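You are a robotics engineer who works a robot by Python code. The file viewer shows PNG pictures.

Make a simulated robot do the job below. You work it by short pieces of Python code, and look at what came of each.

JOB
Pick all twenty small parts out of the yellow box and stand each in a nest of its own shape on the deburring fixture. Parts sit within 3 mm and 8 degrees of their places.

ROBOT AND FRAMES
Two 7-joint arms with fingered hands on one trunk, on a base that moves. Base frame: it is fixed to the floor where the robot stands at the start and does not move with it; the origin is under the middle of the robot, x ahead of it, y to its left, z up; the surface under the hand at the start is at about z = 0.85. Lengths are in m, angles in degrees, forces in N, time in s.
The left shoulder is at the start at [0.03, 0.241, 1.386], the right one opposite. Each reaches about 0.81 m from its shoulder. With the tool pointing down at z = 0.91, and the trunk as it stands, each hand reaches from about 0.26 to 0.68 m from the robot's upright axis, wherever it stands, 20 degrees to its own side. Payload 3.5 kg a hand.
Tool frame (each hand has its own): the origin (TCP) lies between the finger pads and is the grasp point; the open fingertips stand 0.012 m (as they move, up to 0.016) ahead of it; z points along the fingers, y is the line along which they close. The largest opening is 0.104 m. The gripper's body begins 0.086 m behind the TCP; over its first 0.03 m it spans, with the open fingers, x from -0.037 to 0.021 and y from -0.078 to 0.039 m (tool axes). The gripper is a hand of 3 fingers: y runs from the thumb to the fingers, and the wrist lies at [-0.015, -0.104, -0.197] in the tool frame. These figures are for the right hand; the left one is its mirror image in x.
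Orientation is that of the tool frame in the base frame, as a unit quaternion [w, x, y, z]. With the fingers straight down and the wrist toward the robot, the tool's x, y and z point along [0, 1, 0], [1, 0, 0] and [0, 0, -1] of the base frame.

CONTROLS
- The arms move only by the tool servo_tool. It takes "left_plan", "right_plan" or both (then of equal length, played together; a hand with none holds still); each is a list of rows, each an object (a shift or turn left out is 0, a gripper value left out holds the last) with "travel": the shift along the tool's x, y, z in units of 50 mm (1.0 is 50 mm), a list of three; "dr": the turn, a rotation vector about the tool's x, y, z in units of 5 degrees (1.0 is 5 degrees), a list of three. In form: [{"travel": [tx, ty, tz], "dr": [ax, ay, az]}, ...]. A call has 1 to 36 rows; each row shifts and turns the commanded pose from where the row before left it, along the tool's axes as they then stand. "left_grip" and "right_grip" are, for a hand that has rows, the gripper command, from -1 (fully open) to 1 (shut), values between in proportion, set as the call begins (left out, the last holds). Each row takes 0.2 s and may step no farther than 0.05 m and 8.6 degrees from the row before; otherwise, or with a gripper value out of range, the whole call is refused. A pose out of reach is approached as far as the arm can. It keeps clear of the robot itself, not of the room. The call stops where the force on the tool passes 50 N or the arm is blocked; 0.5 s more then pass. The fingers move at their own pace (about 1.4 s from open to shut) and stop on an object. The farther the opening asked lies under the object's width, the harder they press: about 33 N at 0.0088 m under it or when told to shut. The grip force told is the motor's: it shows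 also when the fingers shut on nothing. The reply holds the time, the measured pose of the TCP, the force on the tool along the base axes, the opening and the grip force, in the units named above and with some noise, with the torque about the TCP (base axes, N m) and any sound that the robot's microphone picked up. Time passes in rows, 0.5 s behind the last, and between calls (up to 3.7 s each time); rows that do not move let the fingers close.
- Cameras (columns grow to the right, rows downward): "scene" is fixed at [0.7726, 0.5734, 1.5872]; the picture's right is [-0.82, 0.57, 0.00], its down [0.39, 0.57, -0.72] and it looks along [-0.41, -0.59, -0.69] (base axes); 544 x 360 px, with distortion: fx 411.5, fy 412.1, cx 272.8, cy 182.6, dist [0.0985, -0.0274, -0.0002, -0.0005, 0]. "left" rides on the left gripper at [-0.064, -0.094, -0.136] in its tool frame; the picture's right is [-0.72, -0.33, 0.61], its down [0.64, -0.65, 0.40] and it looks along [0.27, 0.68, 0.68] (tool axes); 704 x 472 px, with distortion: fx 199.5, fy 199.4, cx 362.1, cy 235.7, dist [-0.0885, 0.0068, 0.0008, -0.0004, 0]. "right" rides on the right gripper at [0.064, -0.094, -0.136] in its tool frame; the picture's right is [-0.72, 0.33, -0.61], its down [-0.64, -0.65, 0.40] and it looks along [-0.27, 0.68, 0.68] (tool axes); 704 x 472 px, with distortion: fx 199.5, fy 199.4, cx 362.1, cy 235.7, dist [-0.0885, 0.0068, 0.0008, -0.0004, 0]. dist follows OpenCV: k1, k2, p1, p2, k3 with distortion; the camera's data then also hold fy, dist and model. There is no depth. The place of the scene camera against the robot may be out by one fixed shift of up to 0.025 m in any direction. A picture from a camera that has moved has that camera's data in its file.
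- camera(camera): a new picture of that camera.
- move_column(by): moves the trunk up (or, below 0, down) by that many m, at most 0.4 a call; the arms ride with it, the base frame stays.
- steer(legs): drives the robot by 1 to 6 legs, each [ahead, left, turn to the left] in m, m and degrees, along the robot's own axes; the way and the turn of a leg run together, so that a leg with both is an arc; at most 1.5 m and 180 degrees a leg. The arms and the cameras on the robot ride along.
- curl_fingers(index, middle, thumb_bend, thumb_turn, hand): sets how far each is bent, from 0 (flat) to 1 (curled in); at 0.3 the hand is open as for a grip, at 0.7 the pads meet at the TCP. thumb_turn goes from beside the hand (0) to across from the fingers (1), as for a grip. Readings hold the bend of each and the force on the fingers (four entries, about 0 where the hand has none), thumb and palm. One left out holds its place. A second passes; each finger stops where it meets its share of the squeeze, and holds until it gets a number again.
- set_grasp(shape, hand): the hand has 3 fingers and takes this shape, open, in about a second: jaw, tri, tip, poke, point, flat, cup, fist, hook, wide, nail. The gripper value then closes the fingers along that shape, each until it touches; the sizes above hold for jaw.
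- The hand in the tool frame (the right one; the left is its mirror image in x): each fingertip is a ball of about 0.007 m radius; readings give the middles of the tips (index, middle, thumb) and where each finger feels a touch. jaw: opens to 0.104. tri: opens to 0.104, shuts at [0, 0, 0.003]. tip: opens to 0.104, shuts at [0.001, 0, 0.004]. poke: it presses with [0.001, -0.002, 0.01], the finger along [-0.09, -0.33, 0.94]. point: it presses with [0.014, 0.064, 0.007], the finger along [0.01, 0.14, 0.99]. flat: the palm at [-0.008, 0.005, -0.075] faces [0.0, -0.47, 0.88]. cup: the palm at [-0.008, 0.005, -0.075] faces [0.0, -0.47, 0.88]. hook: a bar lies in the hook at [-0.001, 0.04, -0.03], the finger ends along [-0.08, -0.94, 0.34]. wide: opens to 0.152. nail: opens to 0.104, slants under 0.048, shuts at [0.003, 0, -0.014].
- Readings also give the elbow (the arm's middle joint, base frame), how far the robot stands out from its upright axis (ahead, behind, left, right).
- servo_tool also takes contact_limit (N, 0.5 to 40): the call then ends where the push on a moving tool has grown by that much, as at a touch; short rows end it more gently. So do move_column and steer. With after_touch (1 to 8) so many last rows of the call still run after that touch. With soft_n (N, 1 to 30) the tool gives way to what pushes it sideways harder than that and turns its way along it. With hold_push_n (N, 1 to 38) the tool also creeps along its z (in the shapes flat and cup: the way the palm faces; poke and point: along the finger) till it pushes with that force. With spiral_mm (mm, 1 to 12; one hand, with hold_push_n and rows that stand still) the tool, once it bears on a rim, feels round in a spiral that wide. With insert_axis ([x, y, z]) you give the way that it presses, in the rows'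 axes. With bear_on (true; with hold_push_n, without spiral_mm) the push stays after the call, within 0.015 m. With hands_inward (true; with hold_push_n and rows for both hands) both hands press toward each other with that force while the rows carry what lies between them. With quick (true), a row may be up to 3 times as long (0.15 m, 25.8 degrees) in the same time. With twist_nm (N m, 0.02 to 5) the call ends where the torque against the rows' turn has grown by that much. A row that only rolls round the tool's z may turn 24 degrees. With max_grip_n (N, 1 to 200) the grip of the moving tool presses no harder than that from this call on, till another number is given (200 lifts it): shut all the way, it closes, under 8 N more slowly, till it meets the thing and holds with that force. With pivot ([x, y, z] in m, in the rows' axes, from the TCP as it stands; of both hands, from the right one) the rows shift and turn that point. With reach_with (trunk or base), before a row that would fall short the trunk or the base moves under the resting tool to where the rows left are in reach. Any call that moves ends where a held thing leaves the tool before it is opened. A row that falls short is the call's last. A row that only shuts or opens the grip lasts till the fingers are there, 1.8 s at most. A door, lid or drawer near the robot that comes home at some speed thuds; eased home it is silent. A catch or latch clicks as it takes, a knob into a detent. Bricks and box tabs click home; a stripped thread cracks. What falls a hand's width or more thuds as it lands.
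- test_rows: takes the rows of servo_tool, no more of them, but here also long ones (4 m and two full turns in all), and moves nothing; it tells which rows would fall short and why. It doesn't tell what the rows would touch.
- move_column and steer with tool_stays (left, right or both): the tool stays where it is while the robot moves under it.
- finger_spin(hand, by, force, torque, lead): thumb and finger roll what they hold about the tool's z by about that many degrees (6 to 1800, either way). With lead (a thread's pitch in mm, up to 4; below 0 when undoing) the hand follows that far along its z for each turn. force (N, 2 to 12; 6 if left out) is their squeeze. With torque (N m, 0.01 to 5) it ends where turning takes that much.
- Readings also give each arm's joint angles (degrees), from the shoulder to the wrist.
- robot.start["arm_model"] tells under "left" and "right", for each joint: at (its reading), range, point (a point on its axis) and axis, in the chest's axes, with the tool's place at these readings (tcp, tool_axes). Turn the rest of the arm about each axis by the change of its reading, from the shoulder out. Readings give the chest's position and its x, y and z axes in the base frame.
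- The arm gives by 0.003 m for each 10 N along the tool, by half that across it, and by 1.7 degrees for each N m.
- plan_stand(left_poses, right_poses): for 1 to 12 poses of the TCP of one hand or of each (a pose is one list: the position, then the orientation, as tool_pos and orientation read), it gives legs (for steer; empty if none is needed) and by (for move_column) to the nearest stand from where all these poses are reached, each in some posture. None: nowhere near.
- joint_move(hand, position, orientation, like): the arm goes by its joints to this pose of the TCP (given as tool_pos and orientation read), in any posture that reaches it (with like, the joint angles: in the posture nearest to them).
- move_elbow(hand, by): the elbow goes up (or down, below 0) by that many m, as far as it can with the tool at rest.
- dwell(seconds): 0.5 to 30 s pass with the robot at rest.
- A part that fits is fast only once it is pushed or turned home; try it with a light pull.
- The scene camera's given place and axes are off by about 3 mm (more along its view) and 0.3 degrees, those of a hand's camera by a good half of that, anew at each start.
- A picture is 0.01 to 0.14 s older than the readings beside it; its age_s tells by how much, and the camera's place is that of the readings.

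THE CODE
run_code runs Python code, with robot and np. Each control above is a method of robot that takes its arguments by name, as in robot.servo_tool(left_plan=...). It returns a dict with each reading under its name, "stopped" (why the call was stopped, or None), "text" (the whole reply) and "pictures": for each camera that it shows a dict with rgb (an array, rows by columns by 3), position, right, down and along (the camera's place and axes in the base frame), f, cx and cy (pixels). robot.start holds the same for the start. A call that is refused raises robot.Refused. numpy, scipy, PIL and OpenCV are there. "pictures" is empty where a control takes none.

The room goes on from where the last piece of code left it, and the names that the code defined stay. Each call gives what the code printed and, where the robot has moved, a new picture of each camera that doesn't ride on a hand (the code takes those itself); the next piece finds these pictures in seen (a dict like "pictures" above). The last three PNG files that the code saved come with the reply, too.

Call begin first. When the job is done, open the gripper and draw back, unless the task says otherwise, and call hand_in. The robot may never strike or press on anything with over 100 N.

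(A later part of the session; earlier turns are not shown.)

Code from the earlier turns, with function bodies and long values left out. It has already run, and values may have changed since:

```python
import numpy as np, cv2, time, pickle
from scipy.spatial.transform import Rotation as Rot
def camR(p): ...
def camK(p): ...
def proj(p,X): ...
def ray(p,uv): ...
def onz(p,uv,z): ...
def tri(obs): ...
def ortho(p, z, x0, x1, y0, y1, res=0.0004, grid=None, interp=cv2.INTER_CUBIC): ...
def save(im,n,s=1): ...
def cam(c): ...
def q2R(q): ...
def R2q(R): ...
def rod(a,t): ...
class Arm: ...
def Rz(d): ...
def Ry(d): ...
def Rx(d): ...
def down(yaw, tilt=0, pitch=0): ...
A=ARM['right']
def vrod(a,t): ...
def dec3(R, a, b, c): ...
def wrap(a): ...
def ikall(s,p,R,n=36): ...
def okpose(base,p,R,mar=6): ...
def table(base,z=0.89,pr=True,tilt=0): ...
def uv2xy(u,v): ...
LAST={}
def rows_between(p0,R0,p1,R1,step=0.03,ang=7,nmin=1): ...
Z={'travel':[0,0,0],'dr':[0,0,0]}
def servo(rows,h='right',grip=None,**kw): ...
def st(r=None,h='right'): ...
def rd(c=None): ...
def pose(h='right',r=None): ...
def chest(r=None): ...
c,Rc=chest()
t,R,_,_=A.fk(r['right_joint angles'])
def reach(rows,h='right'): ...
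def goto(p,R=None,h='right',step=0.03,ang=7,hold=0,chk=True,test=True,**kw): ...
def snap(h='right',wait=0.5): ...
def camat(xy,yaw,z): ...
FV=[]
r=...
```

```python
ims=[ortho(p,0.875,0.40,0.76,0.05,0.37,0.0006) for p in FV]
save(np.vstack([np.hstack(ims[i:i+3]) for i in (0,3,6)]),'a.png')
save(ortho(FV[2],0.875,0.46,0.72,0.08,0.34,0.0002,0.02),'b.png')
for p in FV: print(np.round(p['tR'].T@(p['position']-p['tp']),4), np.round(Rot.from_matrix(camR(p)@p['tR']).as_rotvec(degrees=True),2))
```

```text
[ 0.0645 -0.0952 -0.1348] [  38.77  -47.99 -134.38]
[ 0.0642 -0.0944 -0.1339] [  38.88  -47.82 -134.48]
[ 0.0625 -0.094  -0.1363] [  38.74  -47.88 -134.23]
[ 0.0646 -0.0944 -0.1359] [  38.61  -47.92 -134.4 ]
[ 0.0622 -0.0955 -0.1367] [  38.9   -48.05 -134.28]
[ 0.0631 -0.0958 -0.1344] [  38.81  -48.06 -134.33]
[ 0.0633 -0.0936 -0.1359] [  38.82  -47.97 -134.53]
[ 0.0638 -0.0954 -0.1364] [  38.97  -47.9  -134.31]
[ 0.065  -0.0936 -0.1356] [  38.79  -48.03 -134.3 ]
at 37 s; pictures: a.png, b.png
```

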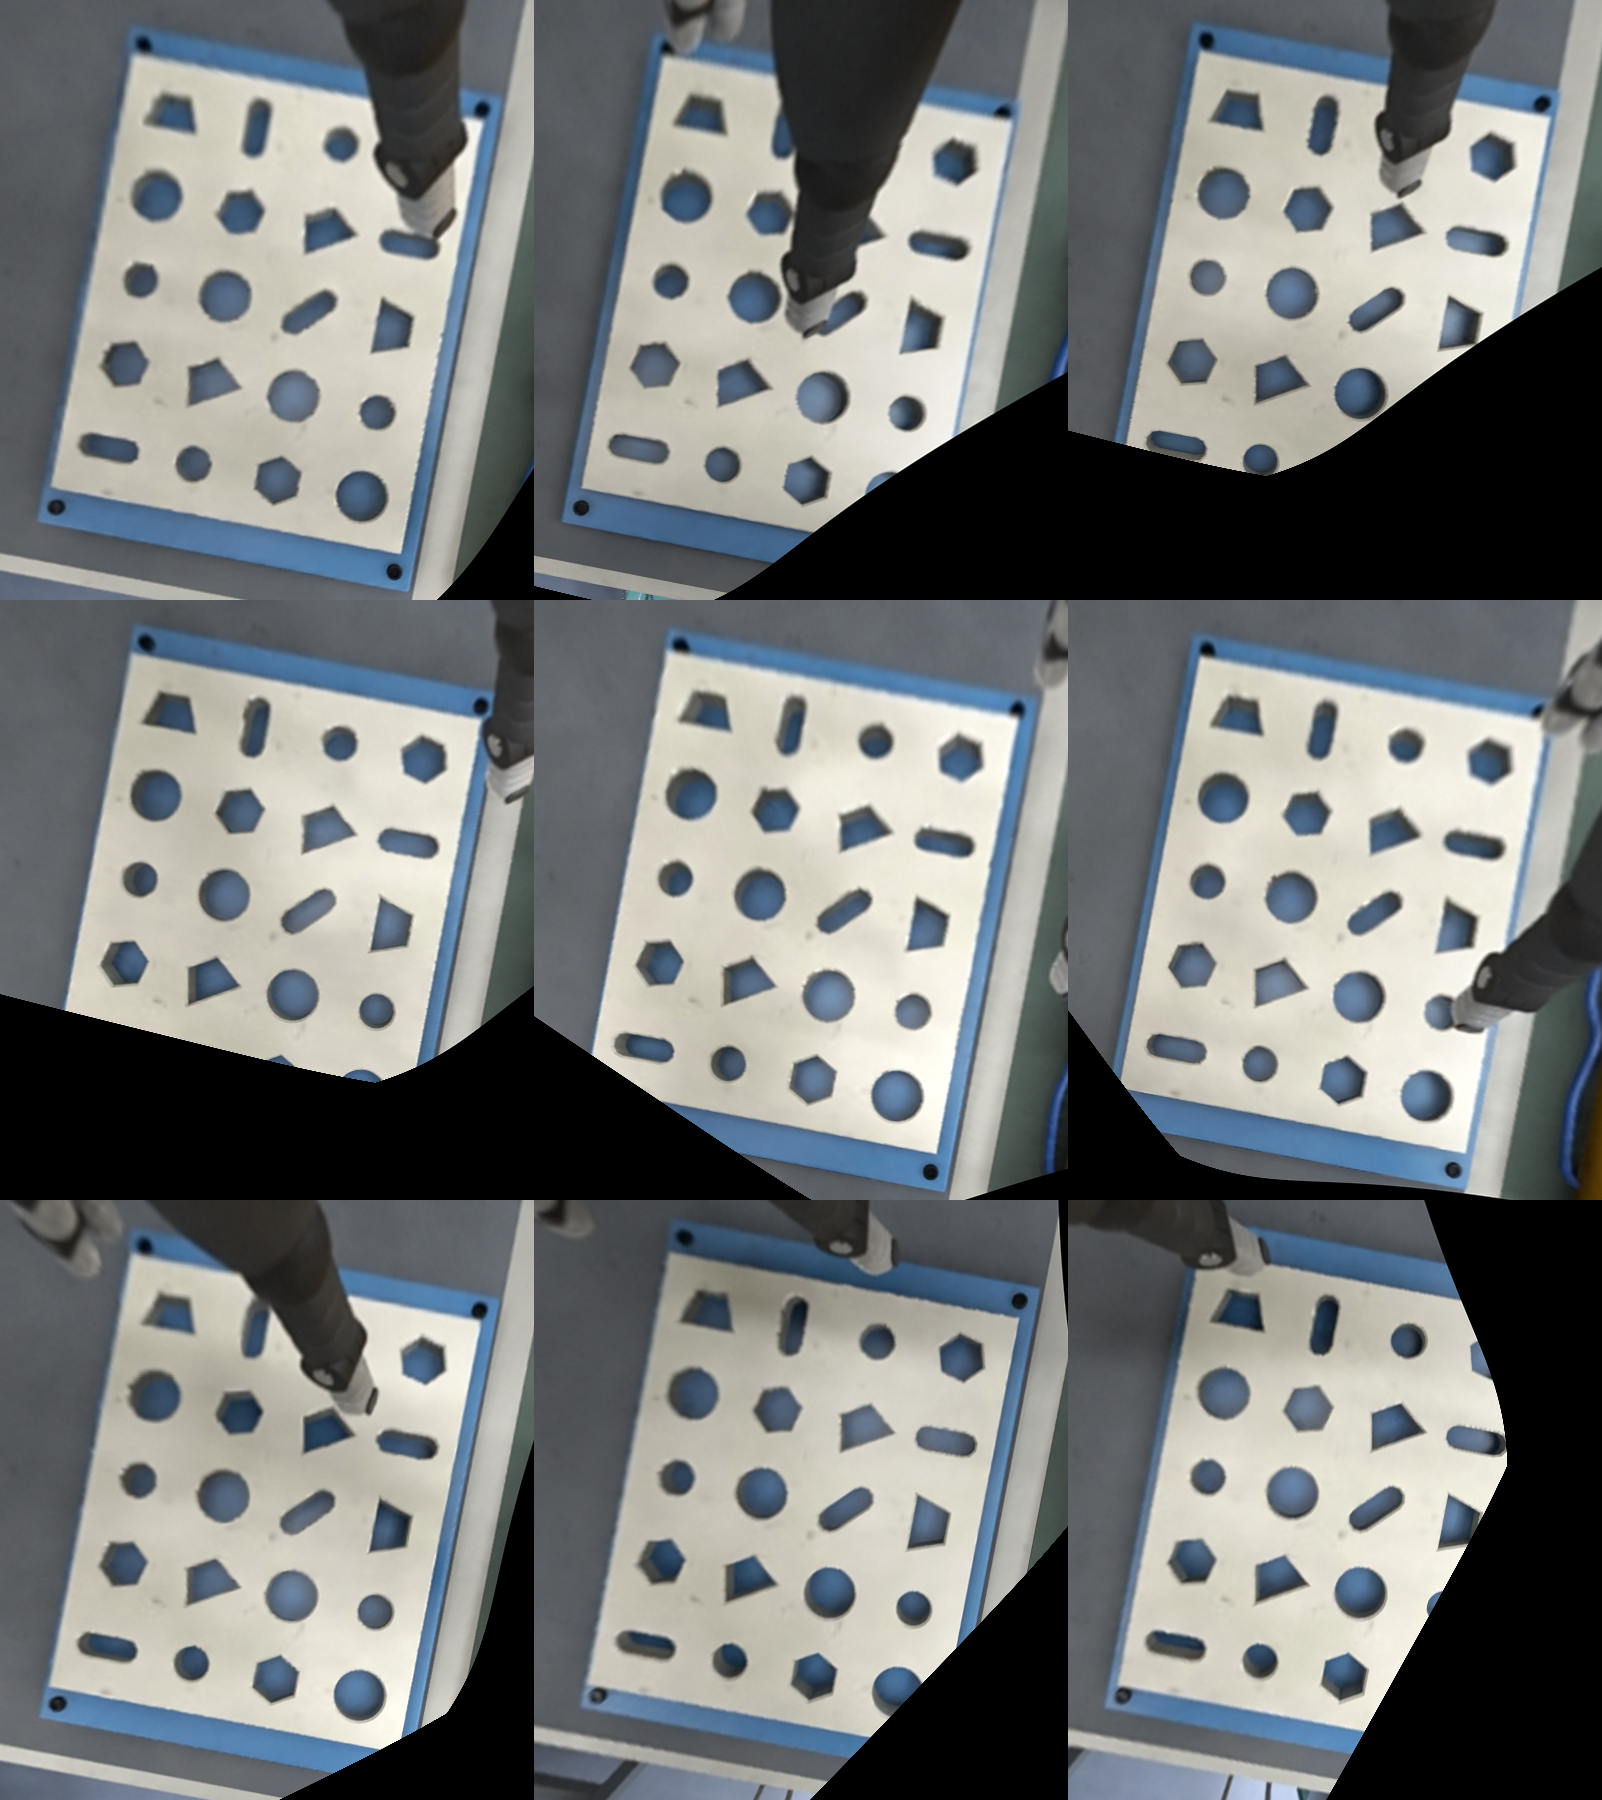

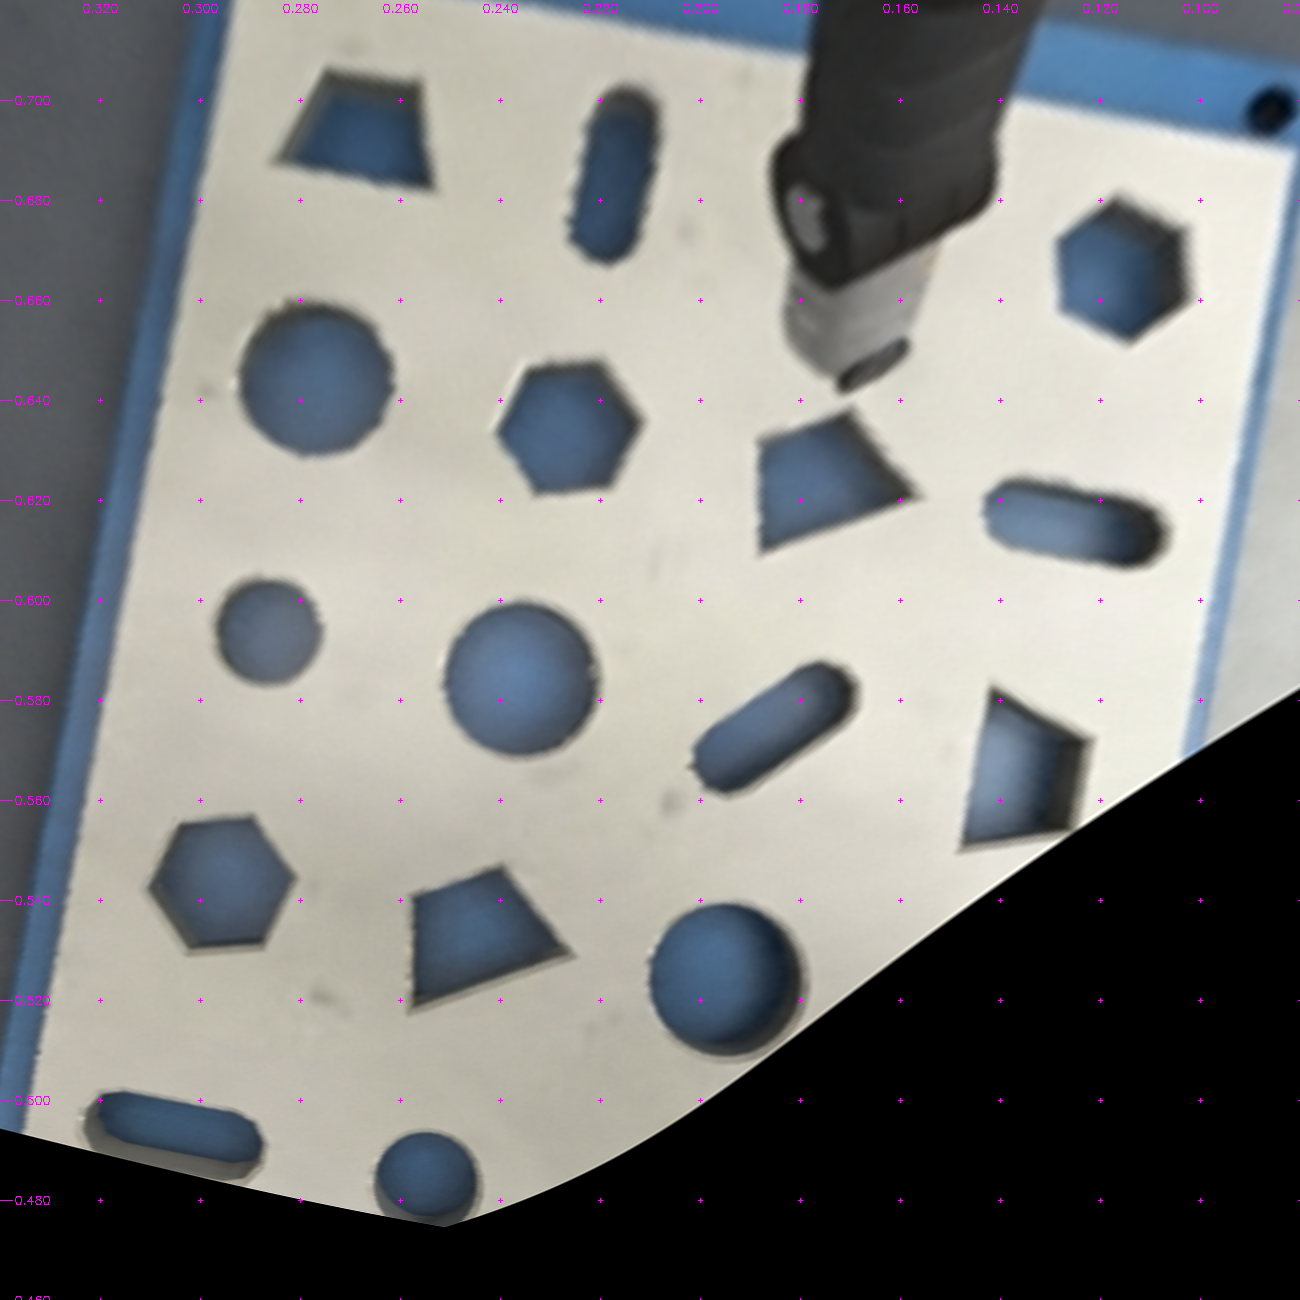

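```python
from scipy.optimize import least_squares
TYP=['BHPK','PBWH','WKBP','KWHB','HPKW']  # rows near->far, cols right->left
def gridxy(o,ang,pu,pv):
    return np.array([[o+(Rz(ang)@np.array([i*pu,j*pv,0]))[:2] for j in range(4)] for i in range(5)]).reshape(20,2)
G0=gridxy(np.array([0.4635,0.153]),-10.5,0.0515,0.0515)
NT=''.join(TYP)
def nest_centers(p,G,z,res=0.0002,hw=0.025):
    out={}
    for k,g in enumerate(G):
        uv=proj(p,np.array([[g[0]+a,g[1]+b,z] for a in(-.02,.02) for b in (-.02,.02)]))
        if uv[:,0].min()<3 or uv[:,0].max()>700 or uv[:,1].min()<3 or uv[:,1].max()>468: continue
        im=ortho(p,z,g[0]-hw,g[0]+hw-1e-9,g[1]-hw,g[1]+hw-1e-9,res,interp=cv2.INTER_LINEAR).astype(float)
        n=im.shape[0]; yy,xx=np.mgrid[:n,:n]; rr=np.hypot(yy-n/2,xx-n/2)*res
        I=im[...,0]; ring=(rr>0.0205)&(rr<0.0235)
        Am=np.c_[np.ones(ring.sum()),xx[ring],yy[ring]]; co=np.linalg.lstsq(Am,I[ring],rcond=None)[0]
        bg=co[0]+co[1]*xx+co[2]*yy
        if np.abs(I[ring]/bg[ring]-1).max()>0.22 or bg.mean()<130: continue
        m=((I/bg<0.72)&(rr<0.0225)).astype(np.uint8)
        nl,lab,stt,cen=cv2.connectedComponentsWithStats(m)
        if nl<2: continue
        b=1+stt[1:,4].argmax(); c=cen[b]
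        X=np.array([g[0]+hw-c[1]*res,g[1]+hw-c[0]*res,z])
        out[k]=(proj(p,X),X,stt[b,4]*res*res*1e6)
    return out
OB=[nest_centers(p,G0,0.875) for p in FV]
print([len(o) for o in OB])
CAMP=np.array([0.064,-0.094,-0.136]); CAMR=Rot.from_matrix(np.array([camR(p)@p['tR'] for p in FV])).mean().as_matrix()
def corr(p,x,src='cam'):
    q=dict(p)
    if src=='cam': Rc=camR(p); pos=p['position']
    elif src=='tcp': Rc=CAMR@p['tR'].T; pos=p['tp']+p['tR']@CAMP
    else:
        c,Rch=p['chest']; t,R,_,_=A.fk(p['q']); Rc=CAMR@(Rch@R).T; pos=c+Rch@(t+R@CAMP)
    Rt=Rc.T@CAMR
    q['position']=pos+Rt@x[:3]; Rn=Rot.from_rotvec(x[3:6]).as_matrix()@Rc
    q['right'],q['down'],q['along']=Rn; return q
def resid(x,src):
    G=x[7:].reshape(20,2); r=[]
    for p,o in zip(FV,OB):
        q=corr(p,x,src); ks=list(o); uv=np.array([o[k][0] for k in ks])
        r.append((onz(q,uv,x[6])[:,:2]-G[ks]).ravel()*1000)
    r.append(x[:3]/0.002*0.5); r.append(x[3:6]/0.003*0.5)
    return np.concatenate(r)
for src in ['cam','tcp','fk']:
    s=least_squares(resid,np.r_[np.zeros(6),0.875,G0.ravel()],args=(src,),x_scale=0.001)
    print(src,np.round(s.x[:3]*1000,2),np.round(np.degrees(s.x[3:6]),2),s.x[6],np.sqrt(np.mean(s.fun**2)))
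    i=0
    for o in OB:
        e=s.fun[i:i+2*len(o)].reshape(-1,2); i+=2*len(o); print('  ',np.round(e.mean(0),2),np.round(e.std(0),2))
```

```text
[15, 6, 11, 13, 18, 12, 15, 15, 13]
cam [-0.06 -0.41 -1.86] [-0.   -0.08  0.01] 0.8736441390379123 0.6356662968679073
   [-0.15 -0.34] [0.22 0.19]
   [-0.48  0.62] [0.1  0.18]
   [ 0.51 -0.73] [0.21 0.25]
   [-0.55  0.86] [0.16 0.22]
   [ 0.83 -0.37] [0.48 0.28]
   [-0.81  0.04] [0.29 0.4 ]
   [-0.19  1.08] [0.22 0.14]
   [ 0.11 -0.88] [0.26 0.25]
   [0.19 0.12] [0.18 0.21]
tcp [-2.21  0.85 -1.45] [ 0.15  0.31 -0.16] 0.8735045598207526 0.5829343190949118
   [ 0.38 -0.56] [0.13 0.14]
   [-0.02  0.18] [0.33 0.33]
   [-0.49  0.23] [0.24 0.13]
   [ 0.03 -0.67] [0.2  0.17]
   [0.52 0.46] [0.22 0.15]
   [-0.14 -0.4 ] [0.14 0.21]
   [-1.17  0.47] [0.36 0.13]
   [-0.32  0.24] [0.24 0.17]
   [ 1.09 -0.04] [0.42 0.21]
fk [-0.59  0.59 -1.33] [ 0.22 -0.12 -0.17] 0.8749307828419864 0.3858041853689984
   [-0.27 -0.1 ] [0.15 0.13]
   [-0.65  0.2 ] [0.07 0.11]
   [-0.03  0.09] [0.17 0.12]
   [ 0.4  -0.49] [0.15 0.18]
   [0.14 0.15] [0.15 0.17]
   [-0.35 -0.05] [0.12 0.13]
   [0.56 0.69] [0.15 0.28]
   [-0.27  0.05] [0.17 0.11]
   [ 0.04 -0.58] [0.14 0.19]
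at 37 s; pictures: none, as the robot has not moved
```

```python
def fused(p,wts=(0.27,0.27,0.46)):
    # tool pose from three sources
    Rc=camR(p); R1=Rc.T@CAMR; t1=p['position']-R1@CAMP
    R2=p['tR']; t2=p['tp']
    c,Rch=p['chest']; t,R,_,_=A.fk(p['q']); R3=Rch@R; t3=c+Rch@t
    Rm=Rot.from_matrix(np.array([R1,R2,R3])).mean(weights=wts).as_matrix()
    cp=wts[0]*(t1+R1@CAMP)+wts[1]*(t2+R2@CAMP)+wts[2]*(t3+R3@CAMP)
    return cp-Rm@CAMP,Rm
def mkcam(p,t,R,x):
    q=dict(p); q['position']=t+R@(CAMP+x[:3]); q['right'],q['down'],q['along']=Rot.from_rotvec(x[3:6]).as_matrix()@CAMR@R.T; q['ft']=t; q['fR']=R; return q
for p in FV:
    Rc=camR(p); R1=Rc.T@CAMR; t1=p['position']-R1@CAMP
    c,Rch=p['chest']; t,R,_,_=A.fk(p['q']); R3=Rch@R; t3=c+Rch@t
    print(np.round((t1-p['tp'])*1000,1),np.round((t3-p['tp'])*1000,1),np.round(Rot.from_matrix(R1@p['tR'].T).as_rotvec(degrees=True),2),np.round(Rot.from_matrix(R3@p['tR'].T).as_rotvec(degrees=True),2),c)
FP=[fused(p) for p in FV]
def resid2(x):
    G=gridxy(x[7:9],x[9]*100,x[10],x[11]); r=[]
    for i,(p,o) in enumerate(zip(FV,OB)):
        d=x[12+6*i:18+6*i]; t,R=FP[i]
        q=mkcam(p,t+d[:3],Rot.from_rotvec(d[3:]).as_matrix()@R,x); ks=list(o); uv=np.array([o[k][0] for k in ks])
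        r.append((onz(q,uv,x[6])[:,:2]-G[ks]).ravel()/0.0002)
    for i in range(len(FV)):
        d=x[12+6*i:18+6*i]; r.append(d[:3]/0.0004); r.append(d[3:]/0.0012)
    r.append(x[:3]/0.0015); r.append(x[3:6]/0.003)
    return np.concatenate(r)
s=least_squares(resid2,np.r_[np.zeros(6),0.875,0.4635,0.153,-0.105,0.0515,0.0515,np.zeros(6*len(FV))],x_scale=0.001)
x=s.x; sd=np.sqrt(np.diag(np.linalg.inv(s.jac.T@s.jac)))
print(np.round(x[:3]*1000,2),np.round(np.degrees(x[3:6]),2),x[6:12],np.round(sd[:12]*1000,2),np.sqrt(np.mean(s.fun[:236]**2))*0.2)
print(np.round(x[12:].reshape(-1,6)*1000,2))
HE=x[:6].copy(); ZT=x[6]; G=gridxy(x[7:9],x[9]*100,x[10],x[11]); GANG=x[9]*100
FC=[mkcam(p,FP[i][0]+x[12+6*i:15+6*i],Rot.from_rotvec(x[15+6*i:18+6*i]).as_matrix()@FP[i][1],HE) for i,p in enumerate(FV)]
tiles=[]
for k,g in enumerate(G):
    c=[(np.linalg.norm(q['position'][:2]-g),i) for i,q in enumerate(FC) if k in OB[i]]; c.sort()
    im=np.mean([ortho(FC[i],ZT,g[0]-.025,g[0]+.025-1e-9,g[1]-.025,g[1]+.025-1e-9,0.0002) for _,i in c[:3]],0).astype(np.uint8)
    tiles.append(im)
save(np.vstack([np.hstack(tiles[4*i:4*i+4][::-1]) for i in range(5)][::-1]),'a.png')
```

```text
[-1.2 -0.3 -1.2] [-0.4  1.4 -0.5] [ 0.04  0.02 -0.  ] [-0.   -0.01  0.07] [0.1185 0.1947 1.4372]
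[-0.7 -0.3 -2.2] [ 0.8  0.1 -1.4] [-0.06  0.07 -0.13] [ 0.01  0.11 -0.01] [0.1185 0.1946 1.4372]
[ 0.4 -1.3  0.2] [0.9 0.2 0.2] [-0.05  0.05  0.15] [0.   0.02 0.12] [0.1185 0.1946 1.4372]
[-0.8  0.7 -0.4] [0.6 1.  0.3] [0.09 0.12 0.05] [0.01 0.03 0.05] [0.1186 0.1948 1.4372]
[-1.2 -1.9  0.9] [-0.1  0.8  0.3] [-0.06 -0.09  0.03] [ 0.03 -0.05  0.08] [0.1187 0.1947 1.4368]
[-1.8 -0.3 -1.5] [0.1 1.2 0.1] [-0.01 -0.08  0.02] [ 0.1   0.04 -0.08] [0.1185 0.1948 1.437 ]
[ 0.8 -0.1 -0.1] [2.3 0.3 1.3] [ 0.04  0.06 -0.15] [ 0.07  0.02 -0.08] [0.1185 0.1947 1.4371]
[ 0.3 -1.5  0.5] [0.5 0.3 0.7] [-0.02 -0.13 -0.02] [-0.03  0.01  0.05] [0.1184 0.1946 1.4371]
[-1.2  0.5 -0.3] [-0.7  0.1 -0.7] [0.05 0.01 0.06] [-0.11  0.02  0.07] [0.1185 0.1945 1.4371]
[-0.82  0.33 -0.1 ] [ 0.06 -0.02 -0.09] [ 0.87323935  0.46362121  0.15372089 -0.10799728  0.05173146  0.05191776] [0.32 0.34 1.5  1.29 1.02 1.4  1.59 0.4  0.38 1.08 0.12 0.12] 0.22939778976157701
[[-0.04  0.17  0.08  0.42 -0.67  0.18]
 [ 0.39 -0.44 -0.32 -0.51 -0.15  0.36]
 [-0.15  0.09 -0.08  0.24 -0.95 -0.19]
 [-0.2   0.16  0.15  0.74  0.21 -0.77]
 [-0.2   0.01 -0.32  0.74  1.16 -0.35]
 [ 0.26  0.23  0.28  0.19  0.41  0.12]
 [ 0.08 -0.75  0.15 -0.58 -1.07 -0.32]
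 [ 0.26  0.04  0.36 -0.52  0.32 -0.37]
 [-0.4   0.49 -0.3   0.28  0.38  1.1 ]]
at 37 s; pictures: a.png
```

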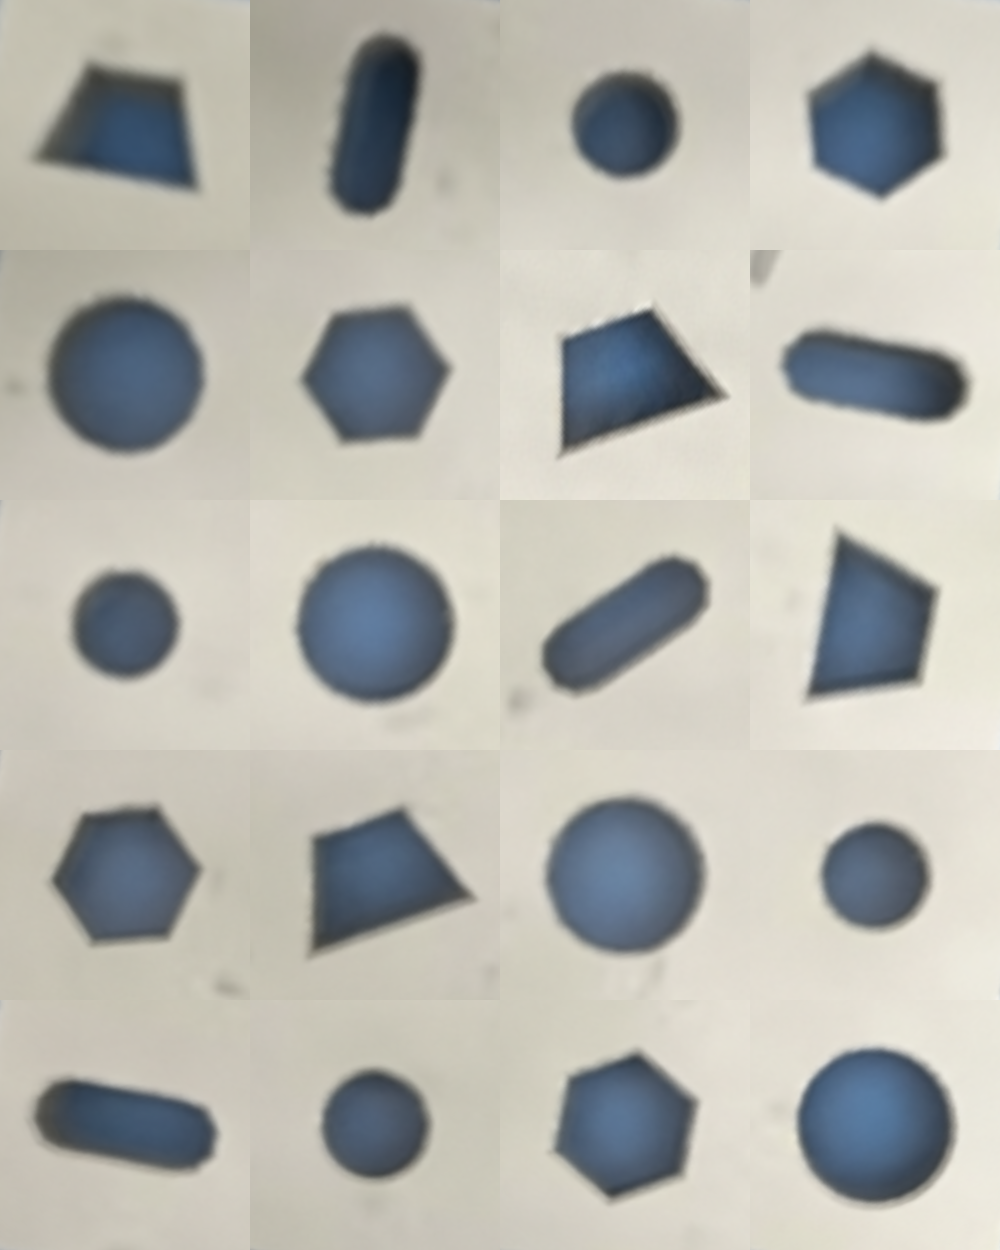

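```python
def sdf(t,P,d):
    x,y=P[...,0],P[...,1]
    if t in 'BP': return np.hypot(x,y)-d[0]/2
    if t=='K': return np.hypot(np.maximum(np.abs(x)-(d[0]-d[1])/2,0),y)-d[1]/2
    if t=='H': return np.max([x*np.cos(a)+y*np.sin(a) for a in np.radians(np.arange(0,360,60))],0)-d[0]/2
    if t=='W': # +x points from the long side to the short side; origin mid-height
        L,S,H=d; n=np.array([(L-S)/2,H]); n/=np.linalg.norm(n)
        return np.maximum(np.abs(x)-H/2,n[0]*x+n[1]*(np.abs(y)-(L+S)/4))
D0={'B':[31],'P':[21],'K':[36,14],'H':[26],'W':[34,19,21]}
NEST=[]
for k,g in enumerate(G):
    t=NT[k]; I=tiles[k][...,0].astype(float); n=I.shape[0]; yy,xx=np.mgrid[:n,:n]
    P=np.stack([25-yy*0.2,25-xx*0.2],-1); rr=np.hypot(P[...,0],P[...,1]); ring=(rr>20.5)&(rr<23.5)
    co=np.linalg.lstsq(np.c_[np.ones(ring.sum()),xx[ring],yy[ring]],I[ring],rcond=None)[0]; J=I/(co[0]+co[1]*xx+co[2]*yy)
    m=((J<0.72)&(rr<22.5)).astype(np.uint8); cs,_=cv2.findContours(m,cv2.RETR_EXTERNAL,cv2.CHAIN_APPROX_NONE); c=max(cs,key=len)[:,0]
    C=np.c_[25-c[:,1]*0.2,25-c[:,0]*0.2]
    best=None
    for a0 in range(-180,180,30):
        f=lambda v: sdf(t,(C-v[:2])@Rz(v[2])[:2,:2],v[3:])
        s=least_squares(f,np.r_[0,0,a0,D0[t]],loss='soft_l1',f_scale=0.3)
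        if (best is None or s.cost<best.cost-1e-6) and (t!='W' or s.x[3]>s.x[4]) and (t!='K' or s.x[3]>s.x[4]): best=s
    v=best.x; sym={'B':1,'P':1,'K':180,'H':60,'W':360}[t]
    print(k,t,np.round(g,4),np.round(v[:2],2),round((v[2]-GANG)%sym,1),np.round(v[3:],1),round(np.std(best.fun),2))
    NEST.append(dict(t=t,xy=g+v[:2]/1000,ang=v[2],d=v[3:]))
BV=[]
goto([0.62,0.2,0.99],down(40)); goto([0.58,0.05,0.99],down(0))
for xy,yaw,z in [((0.48,0.02),-10,0.97),((0.40,-0.03),-10,0.97),((0.48,-0.10),-10,0.97),((0.39,-0.14),-10,0.97),((0.46,-0.22),-10,0.97),((0.36,-0.26),-10,0.97),((0.45,-0.30),-20,0.97),((0.52,-0.2),-60,0.97),((0.54,-0.06),-60,0.97)]:
    try:
        r=goto(camat(xy,yaw,z),down(yaw)); BV.append(snap()); print(st())
    except RuntimeError as e: print(e)
save(np.vstack([np.hstack([p['rgb'] for p in BV[i:i+2]]) for i in (0,2,4)]),'a.png')
```

```text
0 B [0.4636 0.1537] [-0.1 -0.1] 0.4 [31.4] 0.15
1 H [0.4733 0.2047] [-0.09 -0.04] 30.0 [26.3] 0.1
2 P [0.4831 0.2557] [ 0.11 -0.05] 0.5 [21.6] 0.13
3 K [0.4928 0.3067] [ 0.07 -0.06] 89.9 [36.7 14.3] 0.12
4 P [0.5144 0.144 ] [-0.17 -0.04] 0.8 [21.6] 0.11
5 B [0.5242 0.195 ] [-0.05  0.01] 0.9 [31.4] 0.12
6 W [0.5339 0.246 ] [0.22 0.04] 29.8 [34.2 18.9 21.8] 0.12
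7 H [0.5436 0.297 ] [ 0.04 -0.08] 15.6 [26.2] 0.12
8 W [0.5653 0.1343] [ 0.05 -0.09] 270.2 [34.2 19.3 21.8] 0.11
9 K [0.575  0.1853] [0.11 0.01] 134.9 [37.1 14.7] 0.12
10 B [0.5847 0.2363] [ 0.13 -0.  ] 0.5 [31.5] 0.11
11 P [0.5944 0.2873] [0.09 0.06] 0.6 [21.4] 0.12
12 K [0.6161 0.1246] [-0.12 -0.05] 90.1 [37.5 14.5] 0.14
13 W [0.6258 0.1756] [0.25 0.11] 30.0 [34.6 19.  21.7] 0.16
14 H [0.6355 0.2266] [ 0.09 -0.02] 15.2 [26.2] 0.13
15 B [0.6453 0.2776] [0.2  0.03] 0.9 [31.3] 0.15
16 H [0.6669 0.1149] [ 0.03 -0.2 ] 45.3 [26.1] 0.15
17 P [0.6766 0.1659] [ 0.09 -0.09] 0.2 [21.5] 0.12
18 K [0.6863 0.2169] [-0.04 -0.02] 179.4 [36.5 14.7] 0.15
19 W [0.6961 0.2679] [ 0.24 -0.1 ] 0.1 [33.6 19.  21.2] 0.11
pos [ 0.5613 -0.0617  0.9721] F [0.2, 0.2, 0.0] w 0.1040 gf 0.0 q [-54.  35.  19. 124.   0. -57.  72.] el [ 0.26 -0.23  1.28] stop None
pos [ 0.4802 -0.1079  0.9696] F [-0.4, 0.2, -0.4] w 0.1040 gf 0.1 q [-66.  16.  25. 127.  -4. -42.  63.] el [ 0.16 -0.21  1.3 ] stop None
pos [ 0.5639 -0.1796  0.9689] F [1.3, 0.0, 0.4] w 0.1040 gf 0.0 q [-57.  22.  40. 111.  25. -39.  36.] el [ 0.2  -0.22  1.27] stop None
pos [ 0.4695 -0.2169  0.9702] F [0.2, -0.3, -0.2] w 0.1040 gf 0.0 q [-67.   7.  44. 114.  35. -28.  20.] el [ 0.12 -0.19  1.31] stop None
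pos [ 0.5423 -0.2995  0.9699] F [0.4, 0.4, -1.2] w 0.1040 gf 0.0 q [-59.  20.  53.  92.  61. -32.  -4.] el [ 0.19 -0.22  1.28] stop None
pos [ 0.4416 -0.3388  0.9679] F [-0.5, -0.3, -0.4] w 0.1040 gf 0.1 q [-60.   6.  62.  89.  81. -36. -35.] el [ 0.13 -0.19  1.28] stop None
pos [ 0.5165 -0.394   0.9716] F [0.2, -0.6, -0.5] w 0.1040 gf 0.1 q [-50.  18.  69.  76.  68. -40. -22.] el [ 0.21 -0.2   1.25] stop None
pos [ 0.5113 -0.314   0.9702] F [-0.2, 0.3, -0.1] w 0.1040 gf 0.0 q [-29.   1.  72. 104.   7. -64.  38.] el [ 0.2  -0.09  1.17] stop None
pos [ 0.5324 -0.1719  0.9703] F [0.0, -0.7, -0.3] w 0.1040 gf 0.0 q [-34.   2.  44. 120.  -9. -78.  67.] el [ 0.19 -0.1   1.18] stop None
at 57 s; pictures: scene, a.png
```

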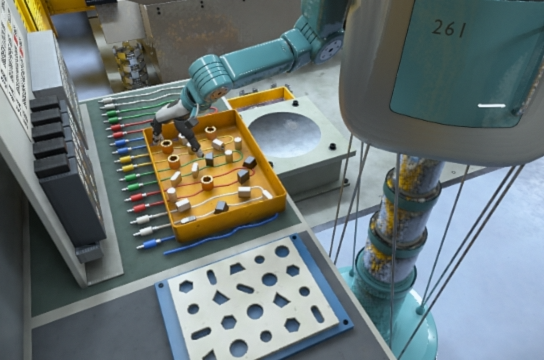

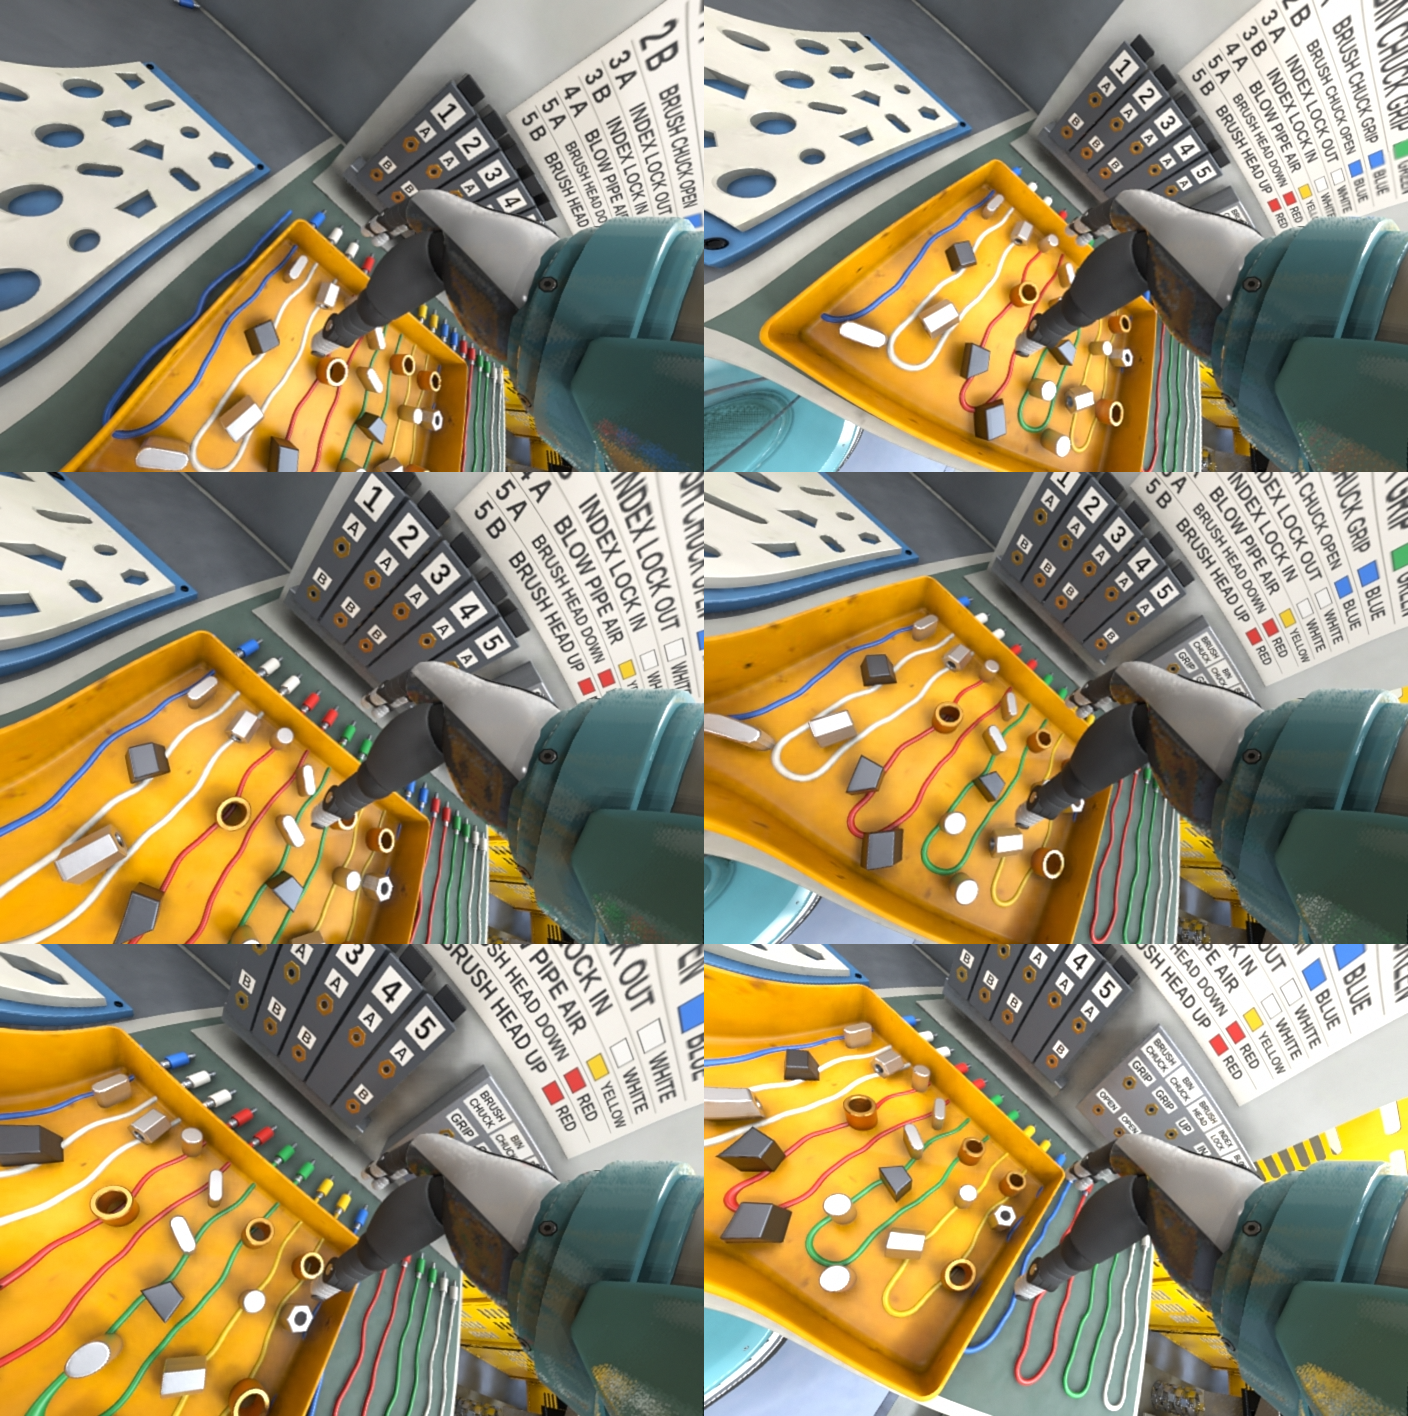

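```python
for k,n in enumerate(NEST):
    n['xy']=G[k].copy(); n['ang']=GANG+round((n['ang']-GANG)/15)*15
def fc(p): return mkcam(p,*fused(p),HE)
BC=[fc(p) for p in BV]
save(ortho(BC[3],0.882,0.28,0.64,-0.37,0.06,0.0003,0.02),'a.png')
save(ortho(BC[4],0.882,0.28,0.64,-0.37,0.06,0.0003,0.02),'b.png')
save(ortho(BC[1],0.882,0.28,0.64,-0.37,0.06,0.0003,0.02),'c.png')
```

```text
at 57 s; pictures: a.png, b.png, c.png
```

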